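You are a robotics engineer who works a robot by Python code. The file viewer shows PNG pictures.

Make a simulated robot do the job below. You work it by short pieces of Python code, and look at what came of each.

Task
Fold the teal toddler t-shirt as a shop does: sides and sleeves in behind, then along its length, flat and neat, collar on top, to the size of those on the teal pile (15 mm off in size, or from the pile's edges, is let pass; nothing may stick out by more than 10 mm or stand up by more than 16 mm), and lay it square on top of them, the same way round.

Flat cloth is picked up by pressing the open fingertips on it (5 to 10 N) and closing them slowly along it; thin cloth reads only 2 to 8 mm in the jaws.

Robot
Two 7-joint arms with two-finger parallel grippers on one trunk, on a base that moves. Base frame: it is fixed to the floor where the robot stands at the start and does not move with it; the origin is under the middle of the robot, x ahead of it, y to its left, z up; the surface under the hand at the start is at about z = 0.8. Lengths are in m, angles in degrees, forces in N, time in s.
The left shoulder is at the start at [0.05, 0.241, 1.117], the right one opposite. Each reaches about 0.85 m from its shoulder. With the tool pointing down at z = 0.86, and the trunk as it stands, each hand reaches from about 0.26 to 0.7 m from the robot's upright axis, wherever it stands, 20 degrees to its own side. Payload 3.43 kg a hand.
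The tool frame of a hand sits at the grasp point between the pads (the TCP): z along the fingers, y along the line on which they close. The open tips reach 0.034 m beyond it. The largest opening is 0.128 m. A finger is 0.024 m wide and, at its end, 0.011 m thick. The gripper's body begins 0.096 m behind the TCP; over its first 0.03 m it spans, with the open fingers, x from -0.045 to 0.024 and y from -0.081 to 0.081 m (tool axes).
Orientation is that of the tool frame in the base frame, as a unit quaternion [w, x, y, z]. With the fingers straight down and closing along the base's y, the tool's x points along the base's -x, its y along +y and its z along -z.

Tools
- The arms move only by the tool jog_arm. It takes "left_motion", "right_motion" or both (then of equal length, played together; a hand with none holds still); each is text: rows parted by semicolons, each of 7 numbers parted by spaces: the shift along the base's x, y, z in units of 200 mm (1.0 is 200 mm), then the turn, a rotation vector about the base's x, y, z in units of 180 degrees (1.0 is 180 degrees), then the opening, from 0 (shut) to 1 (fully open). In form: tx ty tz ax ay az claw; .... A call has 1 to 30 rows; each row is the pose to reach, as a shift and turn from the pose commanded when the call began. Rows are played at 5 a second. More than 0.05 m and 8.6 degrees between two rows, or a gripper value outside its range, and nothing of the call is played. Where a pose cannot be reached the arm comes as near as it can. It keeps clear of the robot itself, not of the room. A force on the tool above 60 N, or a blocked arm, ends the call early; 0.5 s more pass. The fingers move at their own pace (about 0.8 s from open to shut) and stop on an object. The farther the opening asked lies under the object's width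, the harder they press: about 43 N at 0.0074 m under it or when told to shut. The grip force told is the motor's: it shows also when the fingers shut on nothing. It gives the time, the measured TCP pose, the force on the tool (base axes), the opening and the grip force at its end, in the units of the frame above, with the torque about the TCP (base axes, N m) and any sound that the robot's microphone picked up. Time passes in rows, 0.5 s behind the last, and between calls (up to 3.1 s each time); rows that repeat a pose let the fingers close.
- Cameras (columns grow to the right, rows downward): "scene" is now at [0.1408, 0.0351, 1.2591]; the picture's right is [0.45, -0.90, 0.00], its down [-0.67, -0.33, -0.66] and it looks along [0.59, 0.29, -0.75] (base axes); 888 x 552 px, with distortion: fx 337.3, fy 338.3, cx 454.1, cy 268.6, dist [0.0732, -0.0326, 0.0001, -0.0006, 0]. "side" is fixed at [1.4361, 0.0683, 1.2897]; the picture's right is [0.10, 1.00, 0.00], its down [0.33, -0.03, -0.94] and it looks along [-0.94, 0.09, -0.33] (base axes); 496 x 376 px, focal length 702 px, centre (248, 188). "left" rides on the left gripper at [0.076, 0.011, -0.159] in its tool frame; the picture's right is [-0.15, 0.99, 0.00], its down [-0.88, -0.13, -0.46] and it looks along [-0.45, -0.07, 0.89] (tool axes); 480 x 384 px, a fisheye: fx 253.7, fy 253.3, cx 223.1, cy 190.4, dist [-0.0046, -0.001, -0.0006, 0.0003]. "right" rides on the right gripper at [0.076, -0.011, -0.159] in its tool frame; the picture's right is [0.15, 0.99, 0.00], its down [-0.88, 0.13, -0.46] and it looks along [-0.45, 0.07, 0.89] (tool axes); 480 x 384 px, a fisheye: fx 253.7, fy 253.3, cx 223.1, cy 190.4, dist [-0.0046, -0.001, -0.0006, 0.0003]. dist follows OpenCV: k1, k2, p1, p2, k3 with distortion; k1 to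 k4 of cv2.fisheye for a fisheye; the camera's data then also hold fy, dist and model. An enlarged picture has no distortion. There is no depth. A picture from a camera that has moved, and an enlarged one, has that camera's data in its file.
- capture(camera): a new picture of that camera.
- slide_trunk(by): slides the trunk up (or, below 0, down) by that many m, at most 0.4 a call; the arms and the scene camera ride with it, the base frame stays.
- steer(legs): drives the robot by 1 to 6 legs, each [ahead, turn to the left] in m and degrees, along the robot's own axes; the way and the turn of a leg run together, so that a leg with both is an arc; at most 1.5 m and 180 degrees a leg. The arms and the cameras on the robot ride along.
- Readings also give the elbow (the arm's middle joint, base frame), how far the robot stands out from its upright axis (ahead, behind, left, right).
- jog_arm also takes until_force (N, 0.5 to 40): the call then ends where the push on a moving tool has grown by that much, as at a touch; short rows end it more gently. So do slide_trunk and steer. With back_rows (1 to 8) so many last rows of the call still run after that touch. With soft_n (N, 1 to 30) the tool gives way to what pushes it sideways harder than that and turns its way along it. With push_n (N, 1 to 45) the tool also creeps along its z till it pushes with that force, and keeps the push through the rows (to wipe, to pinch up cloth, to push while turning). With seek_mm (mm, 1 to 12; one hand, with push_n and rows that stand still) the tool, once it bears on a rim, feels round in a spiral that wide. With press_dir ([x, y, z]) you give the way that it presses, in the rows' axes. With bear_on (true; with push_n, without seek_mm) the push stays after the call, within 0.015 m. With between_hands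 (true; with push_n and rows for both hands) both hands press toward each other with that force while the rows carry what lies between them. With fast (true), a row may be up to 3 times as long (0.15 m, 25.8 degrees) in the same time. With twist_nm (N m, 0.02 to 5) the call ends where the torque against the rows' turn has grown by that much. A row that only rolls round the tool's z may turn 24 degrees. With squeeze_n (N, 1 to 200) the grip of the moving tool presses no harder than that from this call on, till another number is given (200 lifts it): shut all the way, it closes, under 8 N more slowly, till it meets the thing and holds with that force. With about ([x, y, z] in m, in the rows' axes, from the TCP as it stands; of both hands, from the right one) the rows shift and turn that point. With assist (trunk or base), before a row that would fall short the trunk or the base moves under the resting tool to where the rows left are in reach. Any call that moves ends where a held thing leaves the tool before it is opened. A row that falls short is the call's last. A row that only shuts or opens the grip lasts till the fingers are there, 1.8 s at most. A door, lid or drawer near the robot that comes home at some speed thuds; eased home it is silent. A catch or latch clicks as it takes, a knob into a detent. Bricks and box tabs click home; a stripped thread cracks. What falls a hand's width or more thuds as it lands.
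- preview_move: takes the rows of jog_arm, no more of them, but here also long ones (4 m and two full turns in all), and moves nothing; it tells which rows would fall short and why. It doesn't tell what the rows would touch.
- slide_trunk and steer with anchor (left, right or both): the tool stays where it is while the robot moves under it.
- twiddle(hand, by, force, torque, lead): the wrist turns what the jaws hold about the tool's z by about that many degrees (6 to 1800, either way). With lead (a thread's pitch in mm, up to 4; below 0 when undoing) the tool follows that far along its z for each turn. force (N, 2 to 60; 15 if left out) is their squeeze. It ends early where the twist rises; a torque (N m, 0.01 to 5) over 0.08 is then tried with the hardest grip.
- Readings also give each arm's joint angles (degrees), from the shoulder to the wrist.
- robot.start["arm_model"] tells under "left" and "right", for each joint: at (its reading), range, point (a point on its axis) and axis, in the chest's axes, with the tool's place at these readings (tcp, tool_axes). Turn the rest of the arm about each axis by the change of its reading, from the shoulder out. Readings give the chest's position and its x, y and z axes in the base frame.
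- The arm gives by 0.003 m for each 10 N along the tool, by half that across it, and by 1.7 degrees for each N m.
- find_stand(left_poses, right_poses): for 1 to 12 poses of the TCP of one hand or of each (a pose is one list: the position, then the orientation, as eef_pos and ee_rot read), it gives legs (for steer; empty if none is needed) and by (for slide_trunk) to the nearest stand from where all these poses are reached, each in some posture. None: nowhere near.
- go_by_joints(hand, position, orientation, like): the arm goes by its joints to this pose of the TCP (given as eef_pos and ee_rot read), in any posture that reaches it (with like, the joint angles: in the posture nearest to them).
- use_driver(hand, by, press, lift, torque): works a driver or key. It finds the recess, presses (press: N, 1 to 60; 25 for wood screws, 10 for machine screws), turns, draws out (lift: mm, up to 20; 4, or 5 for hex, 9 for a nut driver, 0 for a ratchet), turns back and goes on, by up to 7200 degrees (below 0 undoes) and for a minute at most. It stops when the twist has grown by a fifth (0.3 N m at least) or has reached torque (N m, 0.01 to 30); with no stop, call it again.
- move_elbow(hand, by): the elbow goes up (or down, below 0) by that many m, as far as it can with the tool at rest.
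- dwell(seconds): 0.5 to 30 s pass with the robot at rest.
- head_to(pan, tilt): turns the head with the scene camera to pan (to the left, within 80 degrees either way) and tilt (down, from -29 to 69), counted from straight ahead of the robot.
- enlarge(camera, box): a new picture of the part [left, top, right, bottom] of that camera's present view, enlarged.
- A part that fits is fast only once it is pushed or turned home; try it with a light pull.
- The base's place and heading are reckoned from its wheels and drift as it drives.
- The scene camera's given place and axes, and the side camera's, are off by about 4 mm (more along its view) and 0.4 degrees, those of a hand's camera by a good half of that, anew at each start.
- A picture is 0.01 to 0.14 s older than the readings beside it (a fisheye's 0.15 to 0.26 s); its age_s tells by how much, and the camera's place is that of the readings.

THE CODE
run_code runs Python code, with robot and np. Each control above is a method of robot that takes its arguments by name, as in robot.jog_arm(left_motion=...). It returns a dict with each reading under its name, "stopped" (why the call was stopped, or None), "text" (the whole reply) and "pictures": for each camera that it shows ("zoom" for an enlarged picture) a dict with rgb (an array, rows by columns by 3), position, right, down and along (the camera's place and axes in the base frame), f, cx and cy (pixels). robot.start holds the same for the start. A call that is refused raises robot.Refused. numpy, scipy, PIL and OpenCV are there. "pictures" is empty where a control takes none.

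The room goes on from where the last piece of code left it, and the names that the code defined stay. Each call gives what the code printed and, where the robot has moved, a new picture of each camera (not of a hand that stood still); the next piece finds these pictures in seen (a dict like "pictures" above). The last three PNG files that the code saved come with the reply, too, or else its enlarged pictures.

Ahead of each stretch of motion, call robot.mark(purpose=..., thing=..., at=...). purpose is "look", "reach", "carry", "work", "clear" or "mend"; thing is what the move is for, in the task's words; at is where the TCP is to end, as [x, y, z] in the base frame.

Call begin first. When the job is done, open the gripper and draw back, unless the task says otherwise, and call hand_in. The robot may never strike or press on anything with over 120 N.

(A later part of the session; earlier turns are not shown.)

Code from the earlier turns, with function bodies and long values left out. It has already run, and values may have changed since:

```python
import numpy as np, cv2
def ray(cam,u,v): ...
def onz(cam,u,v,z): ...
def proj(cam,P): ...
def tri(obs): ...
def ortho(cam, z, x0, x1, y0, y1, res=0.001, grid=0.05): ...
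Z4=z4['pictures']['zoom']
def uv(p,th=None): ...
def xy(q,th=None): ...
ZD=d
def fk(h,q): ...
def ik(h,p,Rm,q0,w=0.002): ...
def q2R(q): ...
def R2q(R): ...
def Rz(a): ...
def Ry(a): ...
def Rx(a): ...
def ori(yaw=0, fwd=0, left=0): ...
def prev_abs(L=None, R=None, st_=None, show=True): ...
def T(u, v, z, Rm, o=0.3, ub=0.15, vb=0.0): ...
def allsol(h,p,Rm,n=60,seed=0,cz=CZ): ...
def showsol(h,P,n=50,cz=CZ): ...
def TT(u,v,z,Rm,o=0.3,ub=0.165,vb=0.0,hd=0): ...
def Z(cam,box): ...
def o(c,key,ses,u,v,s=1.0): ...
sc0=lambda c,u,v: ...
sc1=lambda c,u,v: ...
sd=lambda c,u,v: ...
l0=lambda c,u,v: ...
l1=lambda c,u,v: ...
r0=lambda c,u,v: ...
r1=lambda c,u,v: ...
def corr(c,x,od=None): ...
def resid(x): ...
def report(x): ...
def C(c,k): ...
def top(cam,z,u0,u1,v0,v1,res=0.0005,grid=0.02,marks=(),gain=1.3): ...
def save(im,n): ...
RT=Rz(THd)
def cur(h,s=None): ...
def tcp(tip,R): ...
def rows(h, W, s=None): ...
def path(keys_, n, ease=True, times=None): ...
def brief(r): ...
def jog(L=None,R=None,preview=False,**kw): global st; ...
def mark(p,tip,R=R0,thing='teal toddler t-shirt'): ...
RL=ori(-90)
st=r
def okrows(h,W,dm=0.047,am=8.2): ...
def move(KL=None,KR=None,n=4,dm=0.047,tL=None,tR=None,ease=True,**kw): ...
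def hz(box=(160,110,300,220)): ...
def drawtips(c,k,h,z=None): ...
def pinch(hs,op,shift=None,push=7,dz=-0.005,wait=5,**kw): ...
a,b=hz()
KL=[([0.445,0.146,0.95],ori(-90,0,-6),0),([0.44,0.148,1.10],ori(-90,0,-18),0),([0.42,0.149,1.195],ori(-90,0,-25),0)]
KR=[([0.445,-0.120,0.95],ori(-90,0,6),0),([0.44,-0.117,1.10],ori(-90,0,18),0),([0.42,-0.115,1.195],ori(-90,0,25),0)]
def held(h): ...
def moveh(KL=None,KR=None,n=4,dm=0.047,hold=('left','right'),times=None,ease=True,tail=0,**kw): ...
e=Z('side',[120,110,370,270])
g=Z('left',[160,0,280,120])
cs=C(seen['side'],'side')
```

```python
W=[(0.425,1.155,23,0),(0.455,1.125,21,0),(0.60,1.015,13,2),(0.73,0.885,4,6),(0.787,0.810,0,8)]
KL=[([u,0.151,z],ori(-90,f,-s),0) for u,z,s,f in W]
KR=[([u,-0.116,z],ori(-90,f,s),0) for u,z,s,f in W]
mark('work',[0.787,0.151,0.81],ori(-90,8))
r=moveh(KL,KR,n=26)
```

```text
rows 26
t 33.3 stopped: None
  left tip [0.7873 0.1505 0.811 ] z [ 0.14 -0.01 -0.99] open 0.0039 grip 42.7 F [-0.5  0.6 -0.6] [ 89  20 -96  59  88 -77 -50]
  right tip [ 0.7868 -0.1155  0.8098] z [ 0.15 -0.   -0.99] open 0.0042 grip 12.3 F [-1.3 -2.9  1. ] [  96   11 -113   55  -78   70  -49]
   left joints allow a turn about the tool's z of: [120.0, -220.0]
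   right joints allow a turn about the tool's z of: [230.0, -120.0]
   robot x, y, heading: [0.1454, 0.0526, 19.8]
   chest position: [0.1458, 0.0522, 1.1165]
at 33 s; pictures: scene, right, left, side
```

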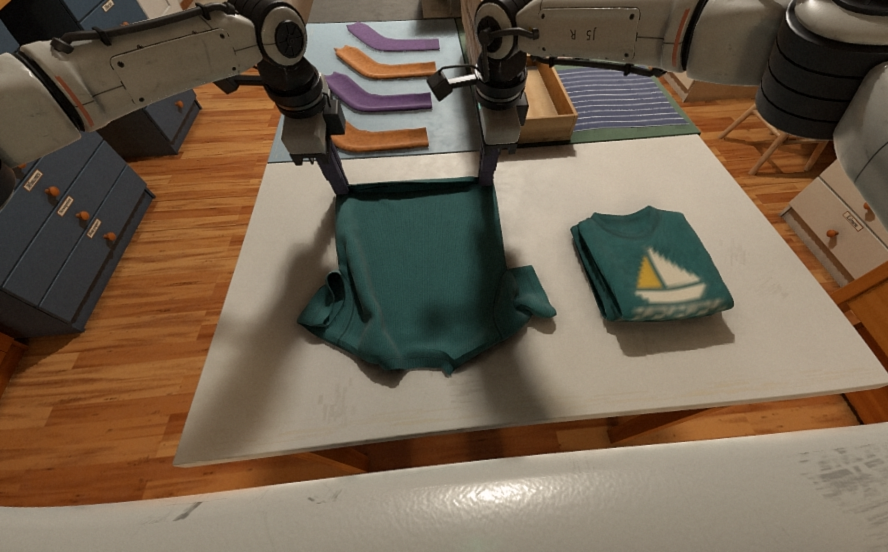

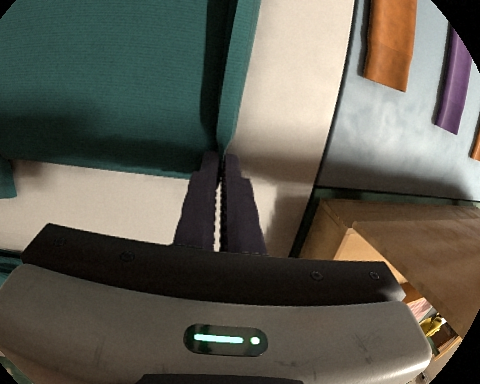

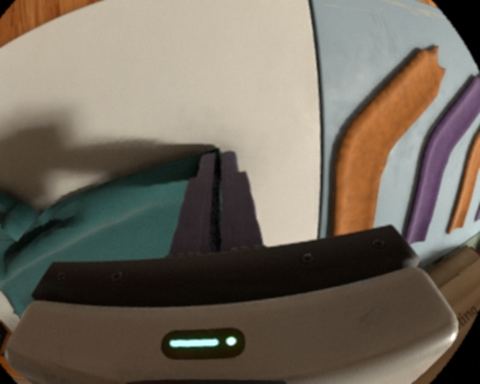

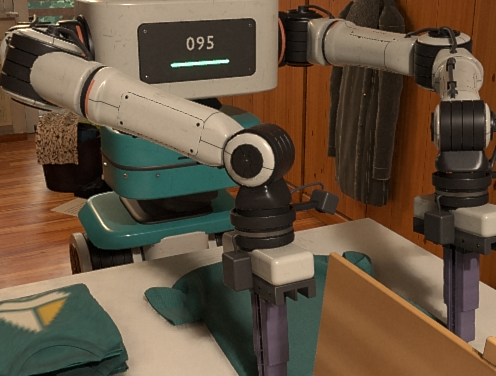

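```python
e=Z('scene',[280,165,580,395]); save(e['rgb'],'e')
save(top(C(e,'scene'),0.805,0.38,0.85,-0.25,0.28,res=0.0006),'t')
f=Z('side',[130,230,400,376]); save(f['rgb'],'s')
```

```text
at 33 s; pictures: e.png, t.png, s.png
```

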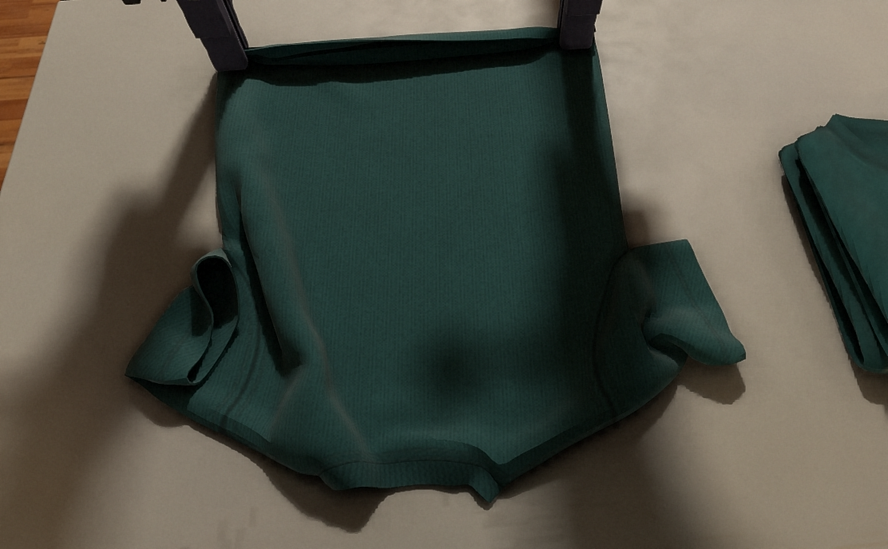

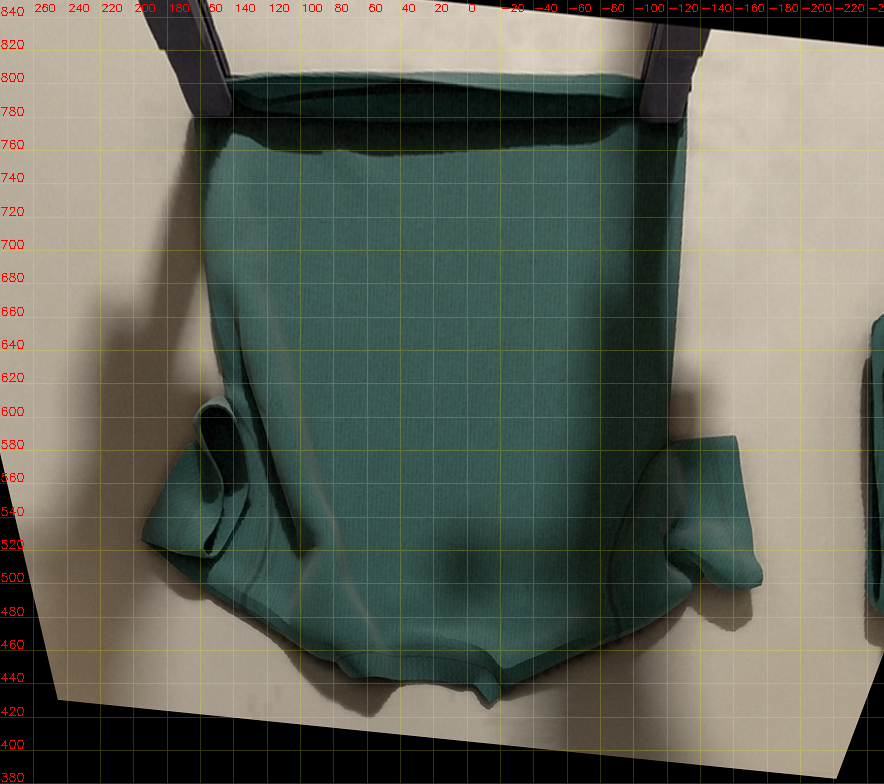

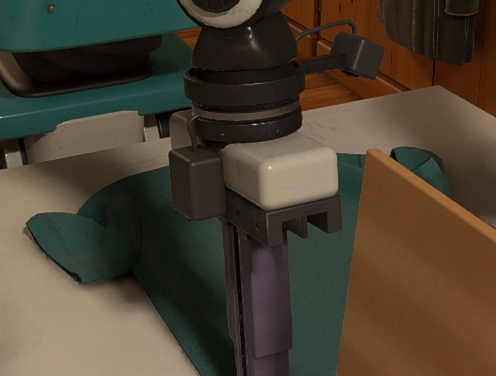

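```python
print('lid',uv(tri([(C(ZD,'scene'),407,167),(C(Z4,'side'),267,203)])[0]))
mark('clear',[0.775,0.151,0.87],ori(-90,8))
def rel(h):
    p,R,o=cur(h)
    return [(p+[0.002,0,-0.001],R,0.016),(p+[0.004,0,-0.001],R,0.03),(p+[0.006,0,0],R,0.045),(p+[0.007,0,0.004],R,0.055),(p+[0.006,0,0.015],R,0.06),(p+[0.002,0,0.035],R,0.06),(p+[-0.008,0,0.055],R,0.06),(p+[-0.02,0,0.07],R,0.06)]
r=jog(rel('left'),rel('right'))
e=Z('scene',[280,150,580,395]); save(e['rgb'],'e')
save(top(C(e,'scene'),0.805,0.38,0.85,-0.25,0.28,res=0.0006),'t')
```

```text
lid [ 0.8949 -0.1176  1.0309]
t 35.6 stopped: None
  left tip [0.7674 0.1509 0.8805] z [ 0.14 -0.01 -0.99] open 0.0600 grip 0.0 F [ 0.8 -0.2  0.8] [ 96  24 -94  67  90 -84 -46]
  right tip [ 0.7678 -0.1156  0.8798] z [ 0.15  0.   -0.99] open 0.0603 grip 0.1 F [ 0.1 -1.  -1.9] [ 104   15 -110   63  -76   76  -45]
   left joints allow a turn about the tool's z of: [120.0, -220.0]
   right joints allow a turn about the tool's z of: [230.0, -120.0]
   robot x, y, heading: [0.1454, 0.0526, 19.8]
   chest position: [0.146, 0.0523, 1.1174]
at 36 s; pictures: scene, right, left, side, e.png, t.png
```

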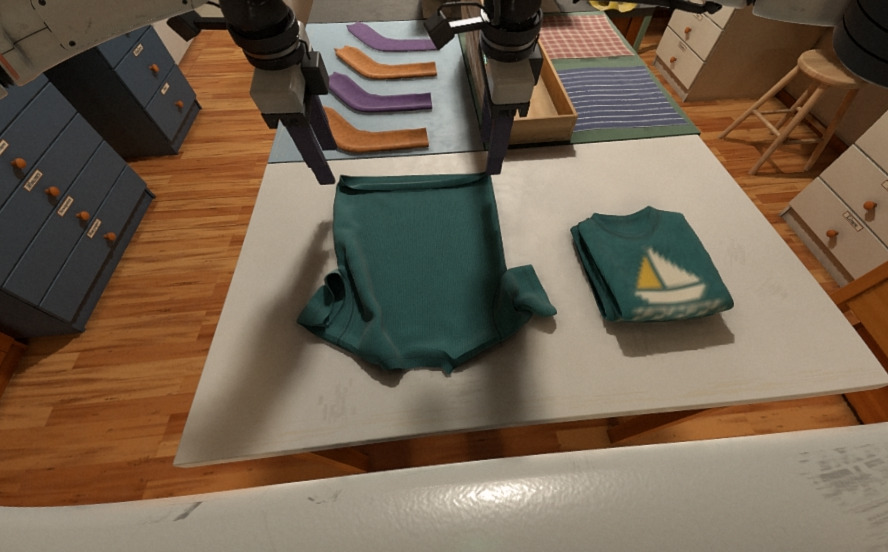

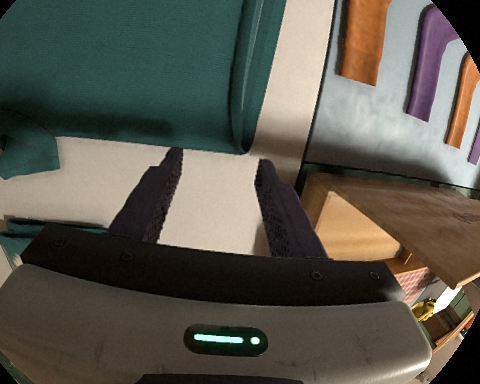

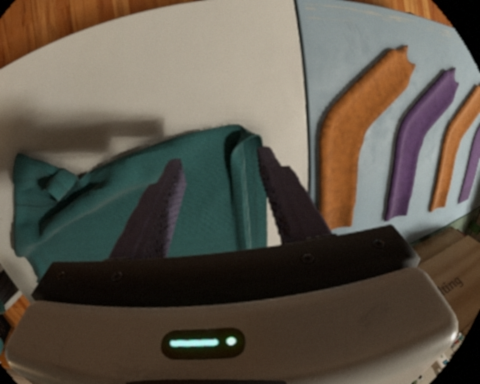

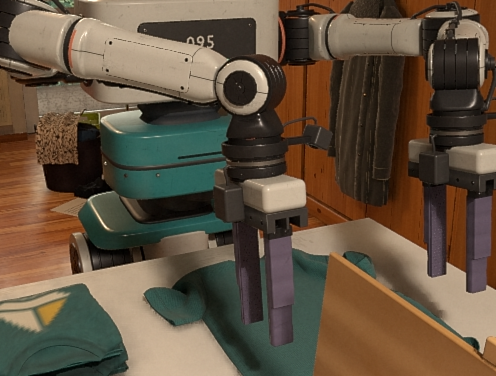

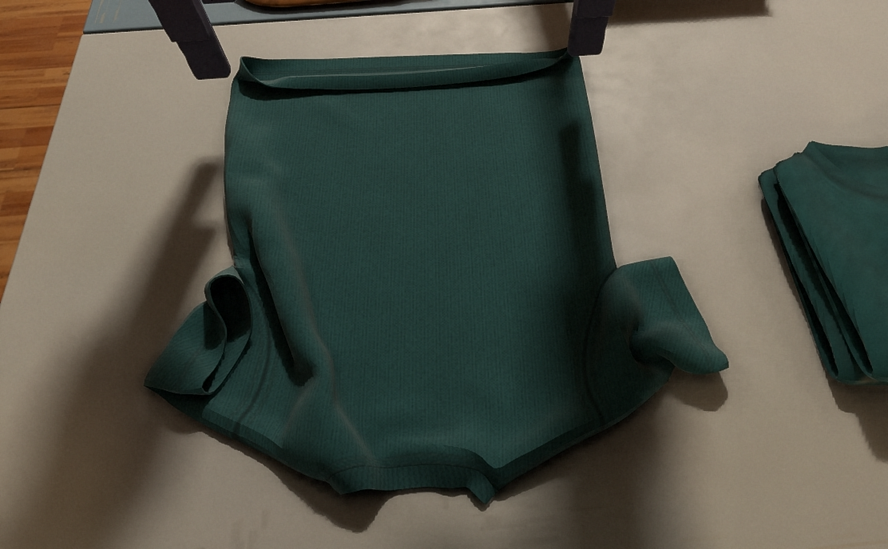

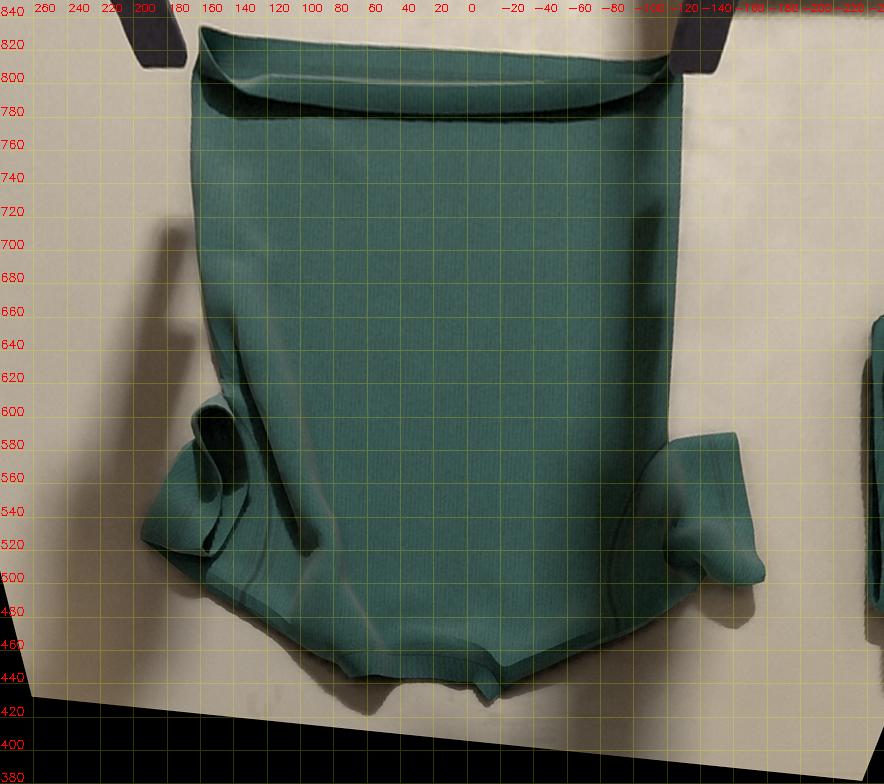

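```python
a=Z('left',[170,100,300,260]); b=Z('right',[170,20,320,170]); save(np.hstack([a['rgb'],b['rgb']]),'h')
f=Z('scene',[325,160,505,215]); save(np.clip(f['rgb']*1.7,0,255).astype(np.uint8),'f')
g=Z('left',[0,130,130,290]); save(np.clip(g['rgb']*1.5,0,255).astype(np.uint8),'g')
```

```text
at 36 s; pictures: h.png, f.png, g.png
```

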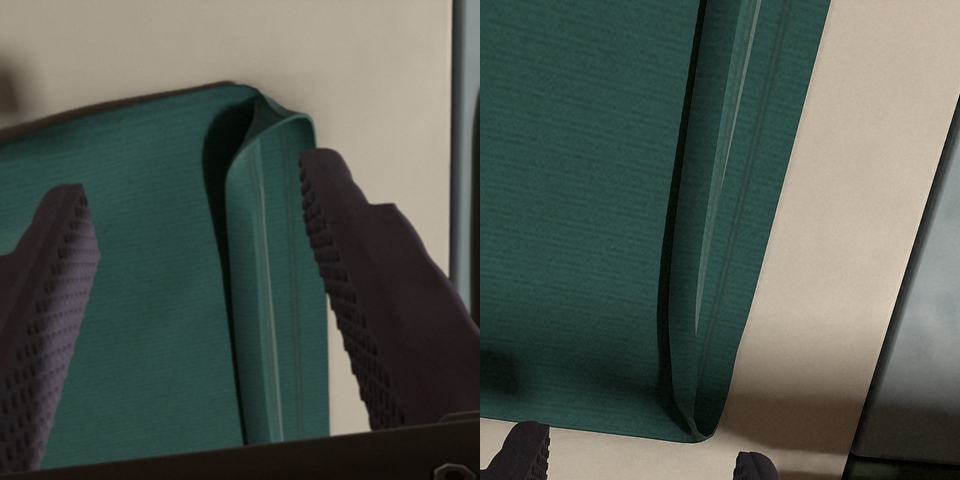

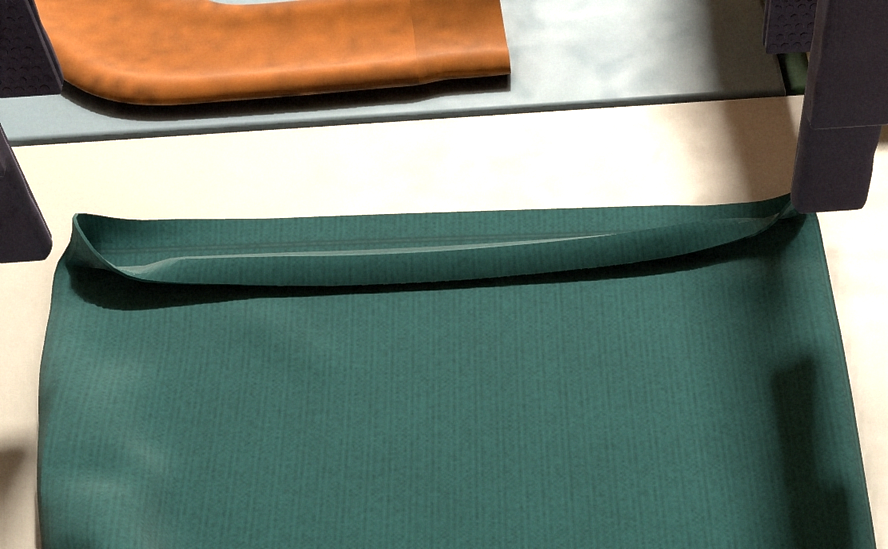

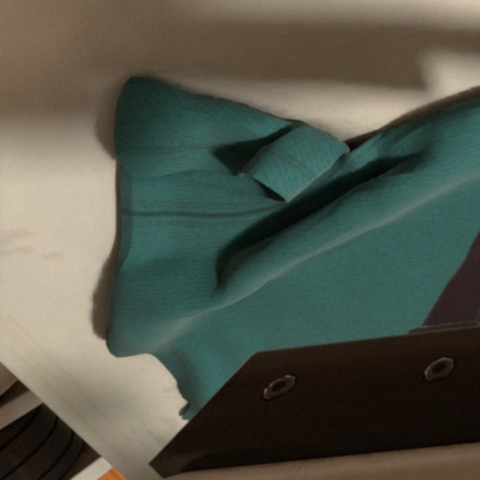

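```python
def axis_uv(s=None):
    s=s or st; c=s['chest position']; return uv([c[0],c[1],0])
def turned(W,hd,du=0):
    c=axis_uv(); Rh=Rz(-hd)
    return [(Rh@(np.array(p,float)-c-[du,0,0])+c,Rh@R,o) for p,R,o in W]
def pv(L,R,hd=0,du=0):
    a={}
    if L: a['left_motion']=rows('left',turned(L,hd,du))
    if R: a['right_motion']=rows('right',turned(R,hd,du))
    t=robot.preview_move(**a)['text']; print('   ',t.replace('; with assist the robot looks for a place from which the rows are in reach','').replace('\n','\n    '))
print('brush')
pv([([0.75,0.03,0.84],ori(0,6),.128),([0.762,0.02,0.806],ori(0,5),.128),([0.80,0.02,0.807],ori(0,11),.128),([0.835,0.02,0.809],ori(0,18),.128)],
   [([0.6,-0.17,0.9],ori(-30),.05)]+[([0.55,-0.18,0.9],ori(0),.05)]*3)
for hd in (15,20,25):
  for f in (0,12):
    print('left fold',hd,f)
    pv([([0.55,v,z],ori(0,ff),.03) for v,z,ff in[(0.16,0.9,0),(0.16,0.81,0),(0.24,0.81,0),(0.24,0.81,0),(0.1,0.92,f),(-0.03,0.81,f)]],
       [([u,v,z],ori(0,0),.03) for u,v,z in[(0.55,-0.16,0.9),(0.55,-0.16,0.8),(0.55,-0.2,0.81),(0.78,0.155,0.8),(0.78,0.11,0.85),(0.78,0.06,0.81)]],hd)
    print('right fold',-hd,f)
    pv([([u,v,z],ori(0,0),.03) for u,v,z in[(0.55,0.16,0.9),(0.55,0.16,0.8),(0.55,0.24,0.81),(0.78,-0.115,0.8),(0.78,-0.07,0.85),(0.78,-0.02,0.81)]],
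       [([0.55,v,z],ori(0,ff),.03) for v,z,ff in[(-0.16,0.9,0),(-0.16,0.8,0),(-0.2,0.81,0),(-0.2,0.81,0),(-0.06,0.92,f),(0.07,0.81,f)]],-hd)
```

```text
brush
    every row is in reach
left fold 15 0
    right hand would fall short: row 4, 5 (row 4: the arm is stretched; short by 0.031 m and 0.0 degrees; another posture of the arm reaches the last pose)
right fold -15 0
    right hand would fall short: row 6 (row 6: the arm would meet the robot's body; short by 0.015 m and 0.0 degrees; no clear posture reaches the last pose from here; it does with the tool turned by [3.0, 15.0, 0.0] degrees about the base axes)
left fold 15 12
    right hand would fall short: row 4, 5 (row 4: the arm is stretched; short by 0.031 m and 0.0 degrees; another posture of the arm reaches the last pose)
right fold -15 12
    every row is in reach
left fold 20 0
    right hand would fall short: row 4 (row 4: the arm is stretched; short by 0.008 m and 0.0 degrees; another posture of the arm reaches the last pose)
right fold -20 0
    right hand would fall short: row 6 (row 6: the arm would meet the robot's body; short by 0.053 m and 0.0 degrees; no clear posture reaches the last pose from here; it does with the tool turned by [12.0, 10.0, 0.0] degrees about the base axes)
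left fold 20 12
    right hand would fall short: row 4 (row 4: the arm is stretched; short by 0.008 m and 0.0 degrees; another posture of the arm reaches the last pose)
right fold -20 12
    right hand would fall short: row 6 (row 6: the arm would meet the robot's body; short by 0.021 m and 0.0 degrees; no clear posture reaches the last pose from here; it does with the tool turned by [1.0, 15.0, 2.0] degrees about the base axes)
left fold 25 0
    left hand would fall short: row 6 (row 6: the arm would meet the robot's body; short by 0.029 m and 0.0 degrees; no clear posture reaches the last pose from here; it does with the tool turned by [-15.0, 1.0, 0.0] degrees about the base axes)
right fold -25 0
    right hand would fall short: row 6 (row 6: the arm would meet the robot's body; short by 0.096 m and 0.0 degrees; no clear posture reaches the last pose from here; it does with the tool turned by [21.0, 21.0, 0.0] degrees about the base axes)
left fold 25 12
    every row is in reach
right fold -25 12
    right hand would fall short: row 6 (row 6: the arm would meet the robot's body; short by 0.073 m and 0.0 degrees; no clear posture reaches the last pose from here; it does with the tool turned by [10.0, 10.0, 3.0] degrees about the base axes)
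at 36 s; pictures: scene, side
```

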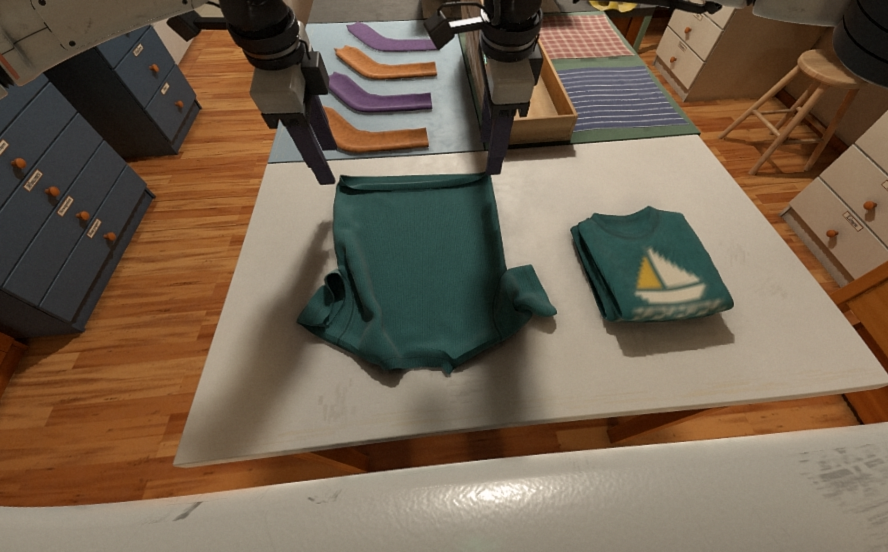

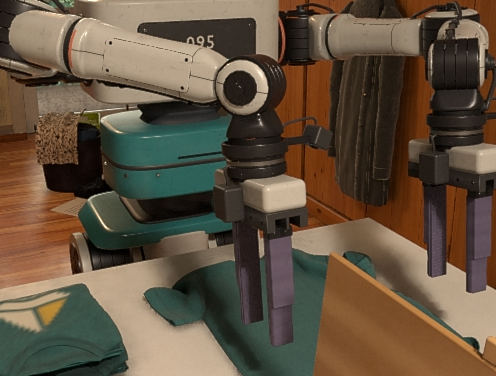

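```python
mark('mend',[0.83,0.024,0.809],ori(0,17))
KL=[([0.752,0.07,0.865],ori(-35,6),.11),([0.75,0.024,0.825],ori(0,5),.128),([0.76,0.024,0.8062],ori(0,5),.128),([0.795,0.024,0.807],ori(0,10),.128),([0.83,0.024,0.8085],ori(0,17),.128),([0.825,0.03,0.85],ori(0,17),.128)]
KR=[([0.62,-0.165,0.90],ori(-35,2),.05),([0.56,-0.175,0.90],ori(0),.05)]+[([0.555,-0.175,0.895-0.003*i],ori(0),.05) for i in range(4)]
tt=[0,8,13,16,20,24,27]
r=moveh(KL,KR,n=27,hold=(),times=tt,ease=False)
e=Z('scene',[280,150,580,395]); save(e['rgb'],'e')
```

```text
rows 27
t 41.5 stopped: None
  left tip [0.8248 0.03   0.8499] z [ 0.29 -0.   -0.96] open 0.1281 grip 0.0 F [-0.1 -1.  -0.5] [ 92   1 -97  45  84 -74  46]
  right tip [ 0.5551 -0.1755  0.8858] z [ 0.01 -0.   -1.  ] open 0.0513 grip 0.1 F [-0.9 -1.5  1.6] [ 110   44 -106  116  -78   82 -111]
   left joints allow a turn about the tool's z of: [210.0, -120.0]
   right joints allow a turn about the tool's z of: [300.0, -60.0]
   robot x, y, heading: [0.1454, 0.0526, 19.8]
   chest position: [0.146, 0.0523, 1.1167]
at 41 s; pictures: scene, right, left, side, e.png
```

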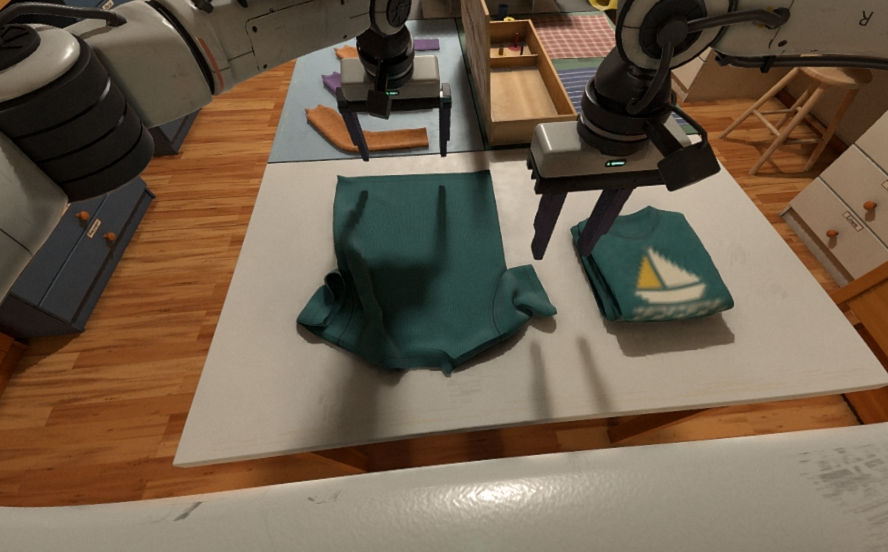

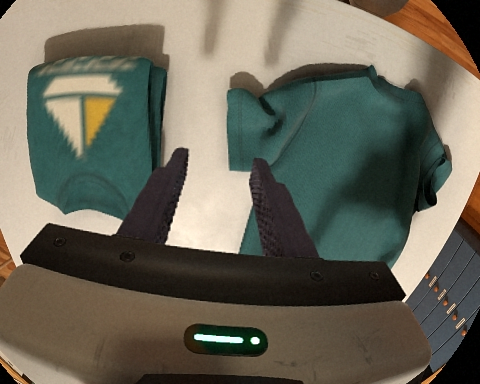

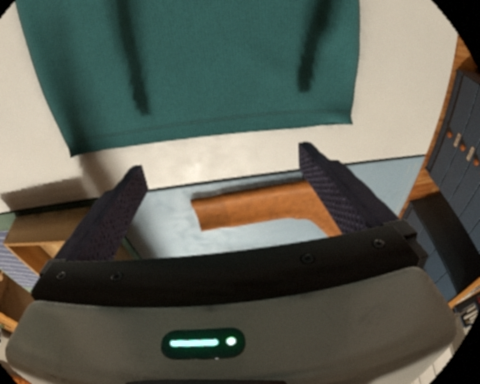

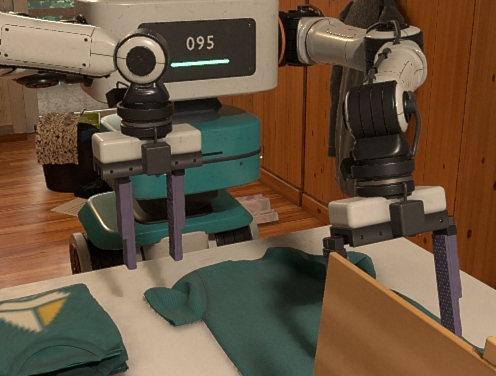

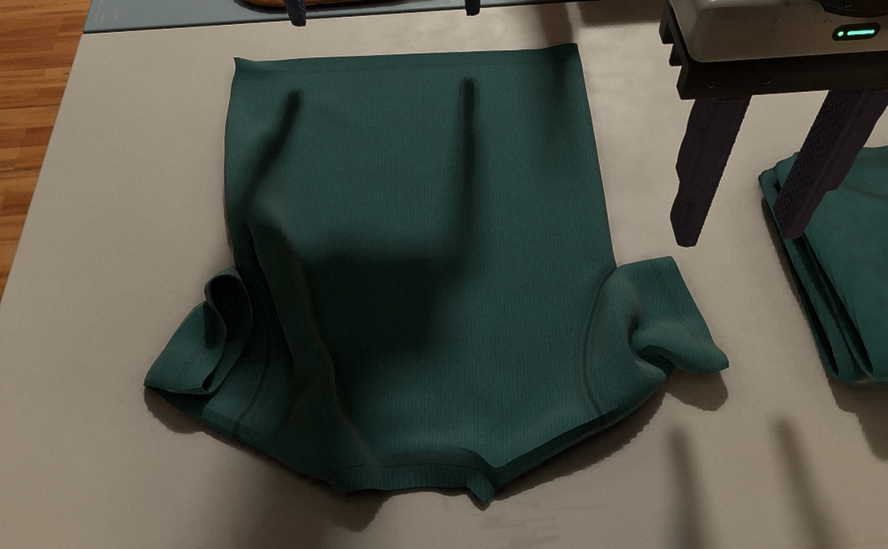

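```python
E=e
B1=Z('right',[210,50,330,190]); B2=Z('right',[340,50,470,230]); B3=Z('scene',[285,255,405,385])
def br(c,g=1.6): return np.clip(c['rgb'].astype(float)*g,0,255).astype(np.uint8)
save(np.hstack([br(B1,1.2),br(B2,1.4)]),'h'); save(br(B3,1.8),'f')
B4=Z('side',[135,235,385,345]); save(br(B4),'s')
```

```text
at 41 s; pictures: h.png, f.png, s.png
```

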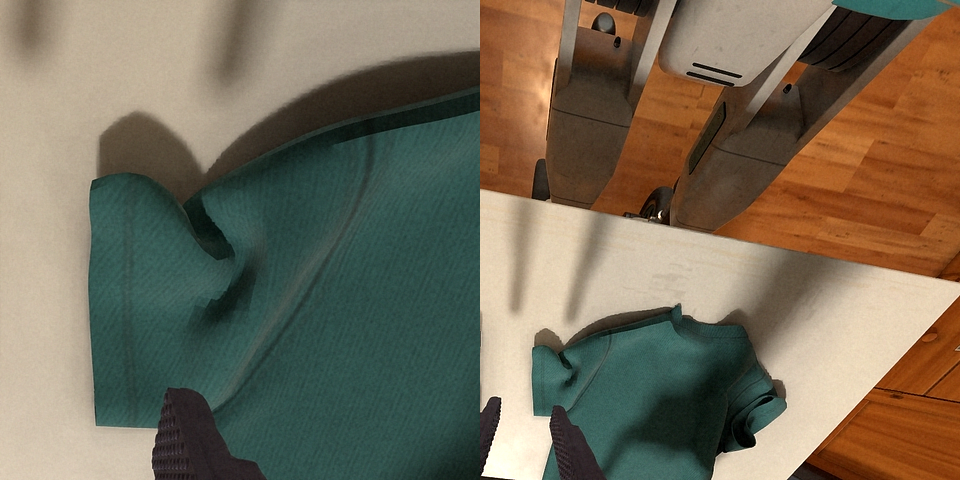

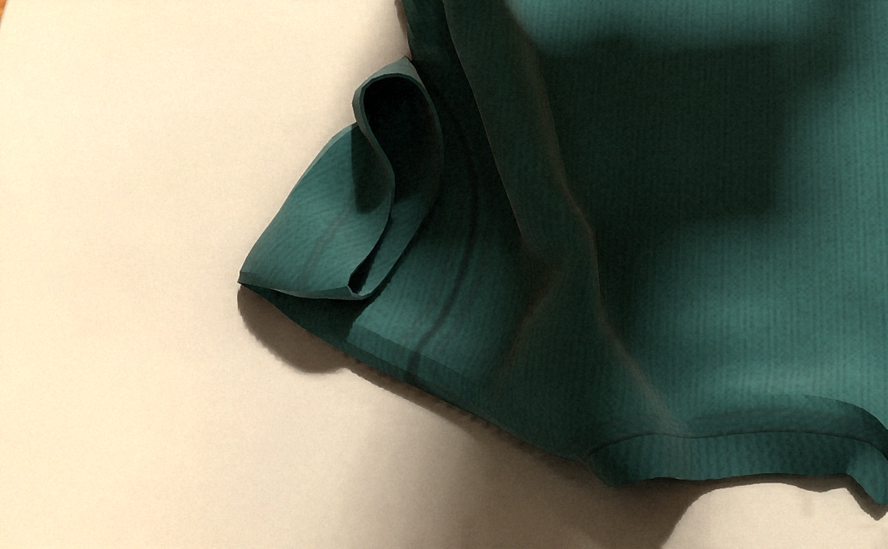

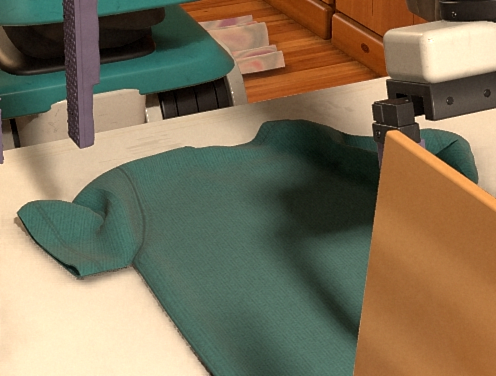

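```python
def T3(*obs):
    p,e=tri([(C(c,k),u,v) for c,k,u,v in obs]); return np.round(uv(p),4),e
print('R cuff hi',T3((E,'scene',728,366),(B1,'right',92,181),(B4,'side',17,213)))
print('R cuff lo',T3((E,'scene',671,256),(B1,'right',95,426),(B4,'side',79,275)))
print('R pit',T3((E,'scene',616,267),(B4,'side',133,263)))
print('R shoulder',T3((E,'scene',604,420),(B1,'right',372,120),(B4,'side',120,168)))
print('L cuff hi',T3((B3,'scene',355,295),(B2,'right',291,397)))
print('L cuff lo',T3((B3,'scene',405,62),(B2,'right',267,448)))
print('L fold',T3((B3,'scene',238,284),(B2,'right',306,403)))
print('L collar',T3((B3,'scene',615,486),(B2,'right',257,324),(B4,'side',268,122)))
print('R collar',T3((E,'scene',487,504),(B2,'right',200,304)))
print('hemL',T3((E,'scene',234,58),(seen['left'],'left',352,124)))
print('hemR',T3((E,'scene',576,43),(seen['left'],'left',72,156)))
save(np.hstack([top(C(B3,'scene'),0.825,0.47,0.63,0.09,0.23,res=0.0003,grid=0.01,gain=1.8),top(C(B2,'right'),0.825,0.47,0.63,0.09,0.23,res=0.0003,grid=0.01,gain=1.8)]),'t')
```

```text
R cuff hi (array([ 0.4983, -0.1753,  0.8134]), [0.0005, 0.0006, 0.0003])
R cuff lo (array([ 0.5897, -0.1608,  0.8073]), [0.0007, 0.0007, 0.0003])
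R pit (array([ 0.5856, -0.1206,  0.8045]), [0.0001, 0.0001])
R shoulder (array([ 0.4686, -0.0874,  0.8175]), [0.002, 0.0017, 0.0034])
L cuff hi (array([0.5148, 0.1532, 0.8144]), [0.0017, 0.0017])
L cuff lo (array([0.583 , 0.1338, 0.8445]), [0.0004, 0.0004])
L fold (array([0.5239, 0.1945, 0.8059]), [0.0014, 0.0014])
L collar (array([0.4398, 0.0615, 0.8136]), [0.0053, 0.0041, 0.0034])
R collar (array([ 0.4298, -0.0145,  0.8054]), [0.0007, 0.0007])
hemL (array([0.8188, 0.1615, 0.8162]), [0.0001, 0.0001])
hemR (array([ 0.8118, -0.127 ,  0.8111]), [0.0017, 0.0017])
at 41 s; pictures: t.png
```

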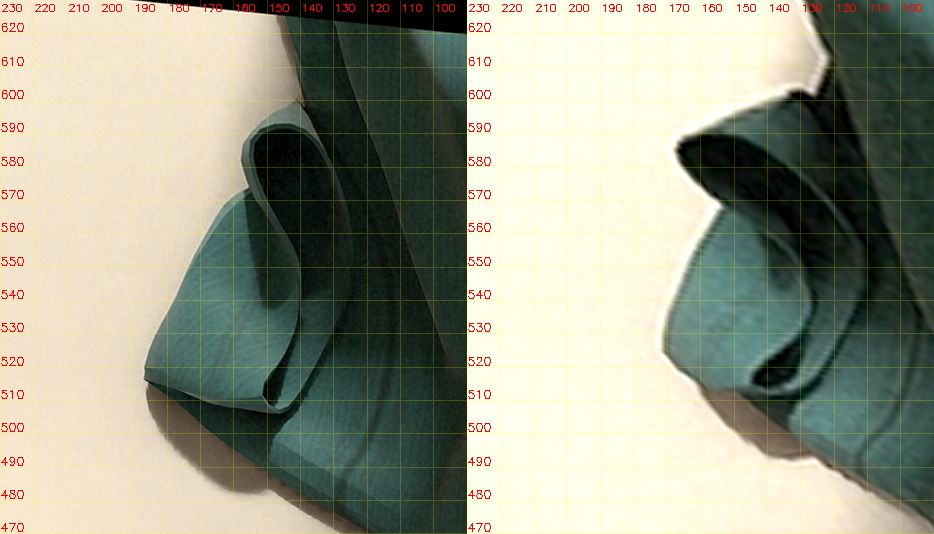

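```python
save(top(C(B1,'right'),0.808,0.47,0.61,-0.20,-0.08,res=0.00025,grid=0.01,gain=1.4),'t')
mark('reach',[0.555,0.148,0.875],ori(0))
r=moveh([([0.70,0.11,0.89],ori(0,8),0.08),([0.555,0.148,0.875],ori(0),0.046)],
        [([0.557,-0.160,0.85],ori(5),0.036),([0.557,-0.155,0.826],ori(8),0.036)],n=11,hold=())
a,b=hz((150,70,310,220)); save(np.hstack([br(a,1.5),br(b,1.5)]),'h')
```

```text
rows 11
t 44.2 stopped: None
  left tip [0.5547 0.1478 0.8752] z [ 0. -0. -1.] open 0.0456 grip 0.1 F [ 0.8 -1.   0.7] [ 99  42 -96 115  96 -88  74]
  right tip [ 0.5572 -0.1552  0.8261] z [-0. -0. -1.] open 0.0372 grip 0.1 F [-1.4  0.3  0.3] [ 103   39 -109  114  -85   76 -116]
   left joints allow a turn about the tool's z of: [240.0, -100.0]
   right joints allow a turn about the tool's z of: [290.0, -50.0]
   robot x, y, heading: [0.1454, 0.0526, 19.8]
   chest position: [0.146, 0.0522, 1.1179]
at 44 s; pictures: scene, right, left, side, t.png, h.png
```

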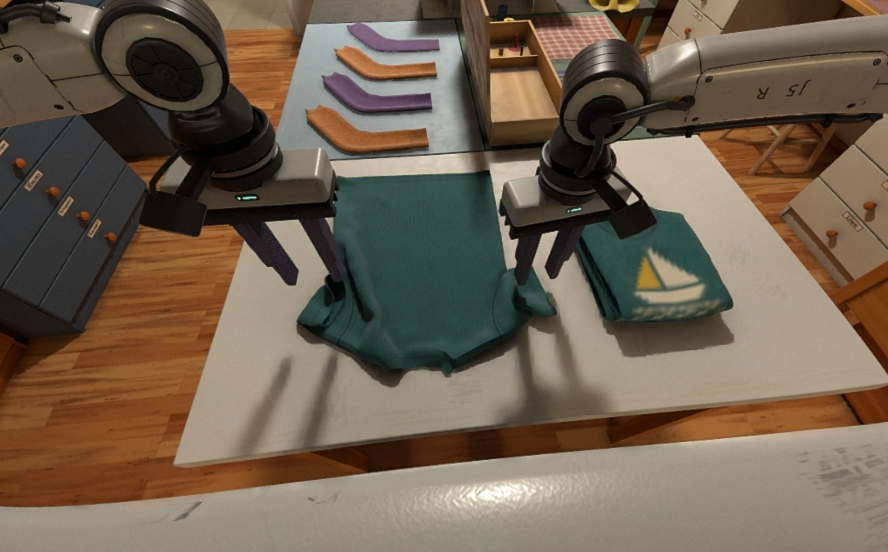

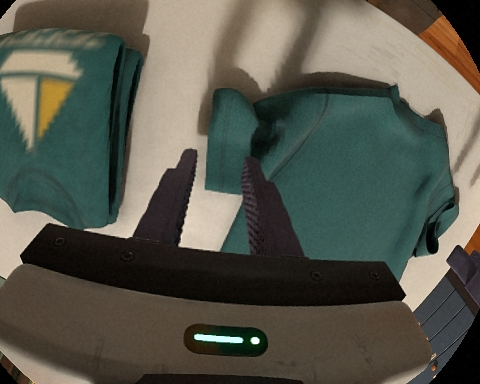

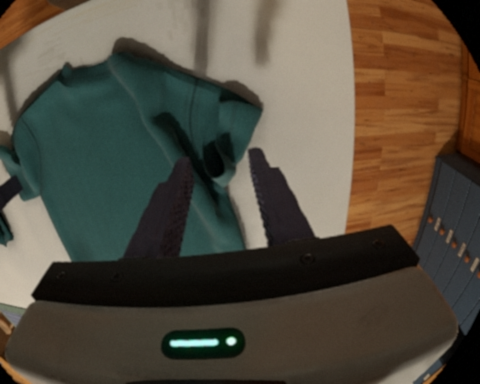

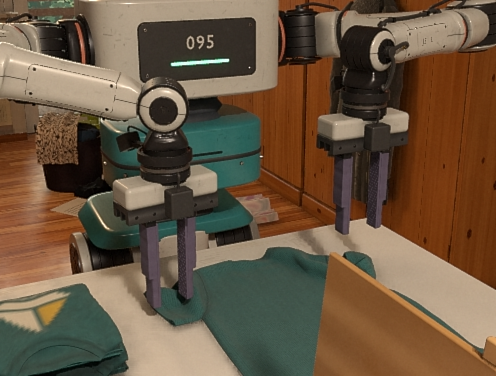

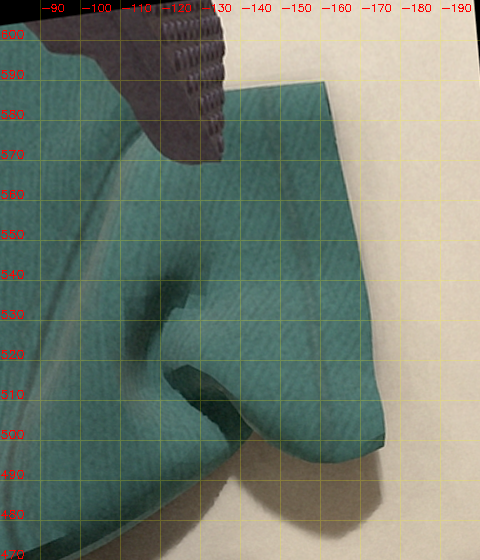

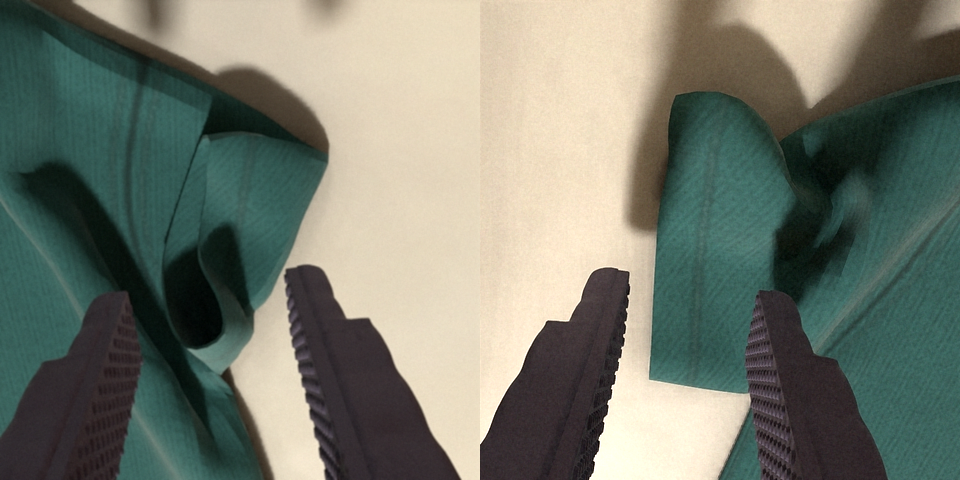

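```python
print('hi',T3((B3,'scene',355,295),(B2,'right',291,397),(a,'left',207,136)))
print('fold',T3((B3,'scene',238,284),(B2,'right',306,403),(a,'left',328,152)))
print('lo',T3((B3,'scene',385,78),(a,'left',213,345)))
# edges: match curves between scene and left by ray distance
def curve3(c1,k1,P1,c2,k2,P2):
    P2=np.array(P2,float); t=np.linspace(0,len(P2)-1,200); Q=np.stack([np.interp(t,np.arange(len(P2)),P2[:,i]) for i in(0,1)],1)
    A,B=C(c1,k1),C(c2,k2)
    for p in P1:
        res=[tri([(A,*p),(B,*q)]) for q in Q]; j=int(np.argmin([r_[1][0] for r_ in res])); print('  ',p,np.round(Q[j]),uv(res[j][0]),res[j][1])
print('outer layer'); curve3(a,'left',[(205,170),(200,230),(200,262),(213,295),(222,325)],B2,'right',[(287,399),(275,402),(263,410),(260,420),(266,432),(275,443)])
Rb=Z('right',[415,180,470,270]); save(np.hstack([br(Rb,1.8),cv2.resize(br(B2,1.8)[370:470,225:325],(480,480),interpolation=cv2.INTER_CUBIC)]),'h')
save(np.hstack([top(C(a,'left'),z,0.49,0.62,0.09,0.21,res=0.0003,grid=0.01,gain=1.8) for z in(0.815,0.835)]),'t')
```

```text
hi (array([0.5131, 0.1527, 0.8153]), [0.0007, 0.0029, 0.0025])
fold (array([0.5241, 0.1958, 0.8048]), [0.0016, 0.0013, 0.0007])
lo (array([0.5839, 0.1443, 0.8339]), [0.001, 0.001])
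outer layer
   (205, 170) [282. 400.] [0.5229 0.1504 0.8107] [0.0, 0.0]
   (200, 230) [262. 413.] [0.5468 0.1447 0.8026] [0.0, 0.0]
   (200, 262) [261. 422.] [0.5575 0.1432 0.8094] [0.0, 0.0]
   (213, 295) [266. 432.] [0.568  0.1469 0.8203] [0.0, 0.0]
   (222, 325) [273. 441.] [0.5753 0.1493 0.8336] [0.0001, 0.0001]
at 44 s; pictures: h.png, t.png
```

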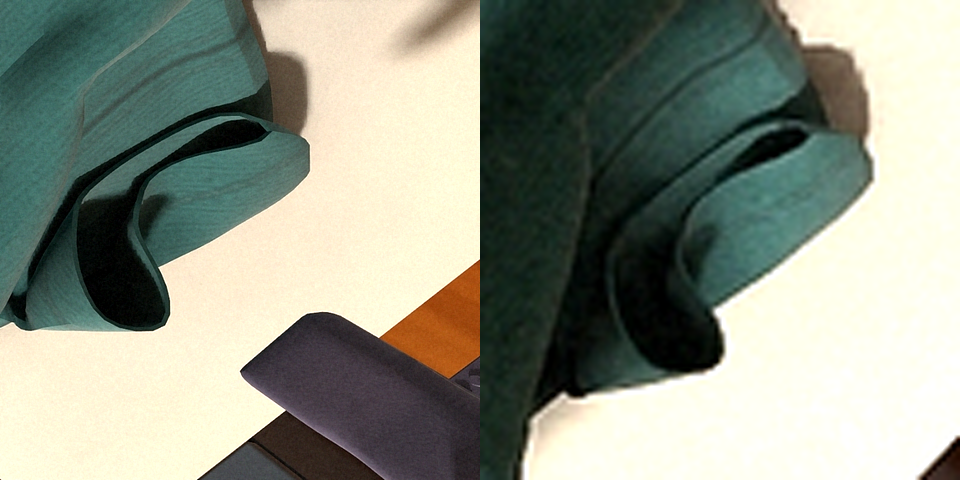

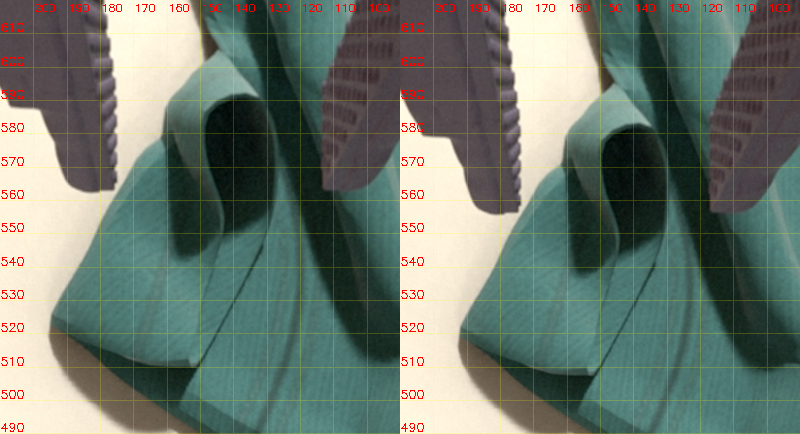

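```python
mark('mend',[0.545,-0.1565,0.802],ori(8))
r=moveh([([0.538,0.164,0.832],ori(0),0.075)],[([0.545,-0.1565,0.812],ori(8),0.035)],n=5,hold=())
r=pinch(['right'],0.035,wait=3)
mark('mend',[0.535,0.247,0.807],ori(0))
r=moveh([([0.538,0.165,0.8065],ori(0),0.075),([0.537,0.20,0.806],ori(0),0.075),([0.535,0.247,0.807],ori(0),0.075)],None,n=12,hold=(),times=[0,3,7,12],ease=False)
a,b=hz((130,60,310,220)); save(np.hstack([br(a,1.5),br(b,1.5)]),'h')
e=Z('scene',[240,150,580,395]); save(e['rgb'],'e')
```

```text
rows 5
t 45.8 stopped: None
  left tip [0.5385 0.1641 0.8316] z [ 0.  0. -1.] open 0.0747 grip 0.0 F [0.8 0.9 0.1] [ 95  45 -99 120  90 -84  74]
  right tip [ 0.5446 -0.1556  0.8117] z [-0. -0. -1.] open 0.0342 grip 0.0 F [ 0.2 -0.4 -0.5] [ 103   40 -112  116  -87   74 -114]
   left joints allow a turn about the tool's z of: [240.0, -90.0]
   right joints allow a turn about the tool's z of: [290.0, -50.0]
   robot x, y, heading: [0.1454, 0.0526, 19.8]
   chest position: [0.146, 0.0523, 1.1177]
t 53.6 stopped: None
  left tip [0.5383 0.1641 0.8319] z [ 0.  0. -1.] open 0.0747 grip 0.1 F [0.8 0.9 0.1] [ 95  45 -99 120  90 -84  74]
  right tip [ 0.5453 -0.1556  0.8025] z [ 0.01 -0.   -1.  ] open 0.0042 grip 10.3 F [-0.1  0.6  7.3] [ 101   40 -112  117  -89   73 -113]
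   right joints allow a turn about the tool's z of: [280.0, -50.0]
   robot x, y, heading: [0.1454, 0.0526, 19.8]
   chest position: [0.1457, 0.0523, 1.1177]
rows 12
t 56.6 stopped: None
  left tip [0.5345 0.2473 0.8065] z [ 0.  0. -1.] open 0.0747 grip 0.0 F [ 0.1 -0.   1. ] [  92   61 -102  122   86  -82   62]
  right tip [ 0.5452 -0.1557  0.8025] z [ 0.01 -0.   -1.  ] open 0.0042 grip 10.2 F [-0.1  0.5  7. ] [ 101   40 -112  117  -89   73 -113]
   left joints allow a turn about the tool's z of: [230.0, -110.0]
   robot x, y, heading: [0.1454, 0.0526, 19.8]
   chest position: [0.1457, 0.0523, 1.1193]
at 57 s; pictures: scene, right, left, side, h.png, e.png
```

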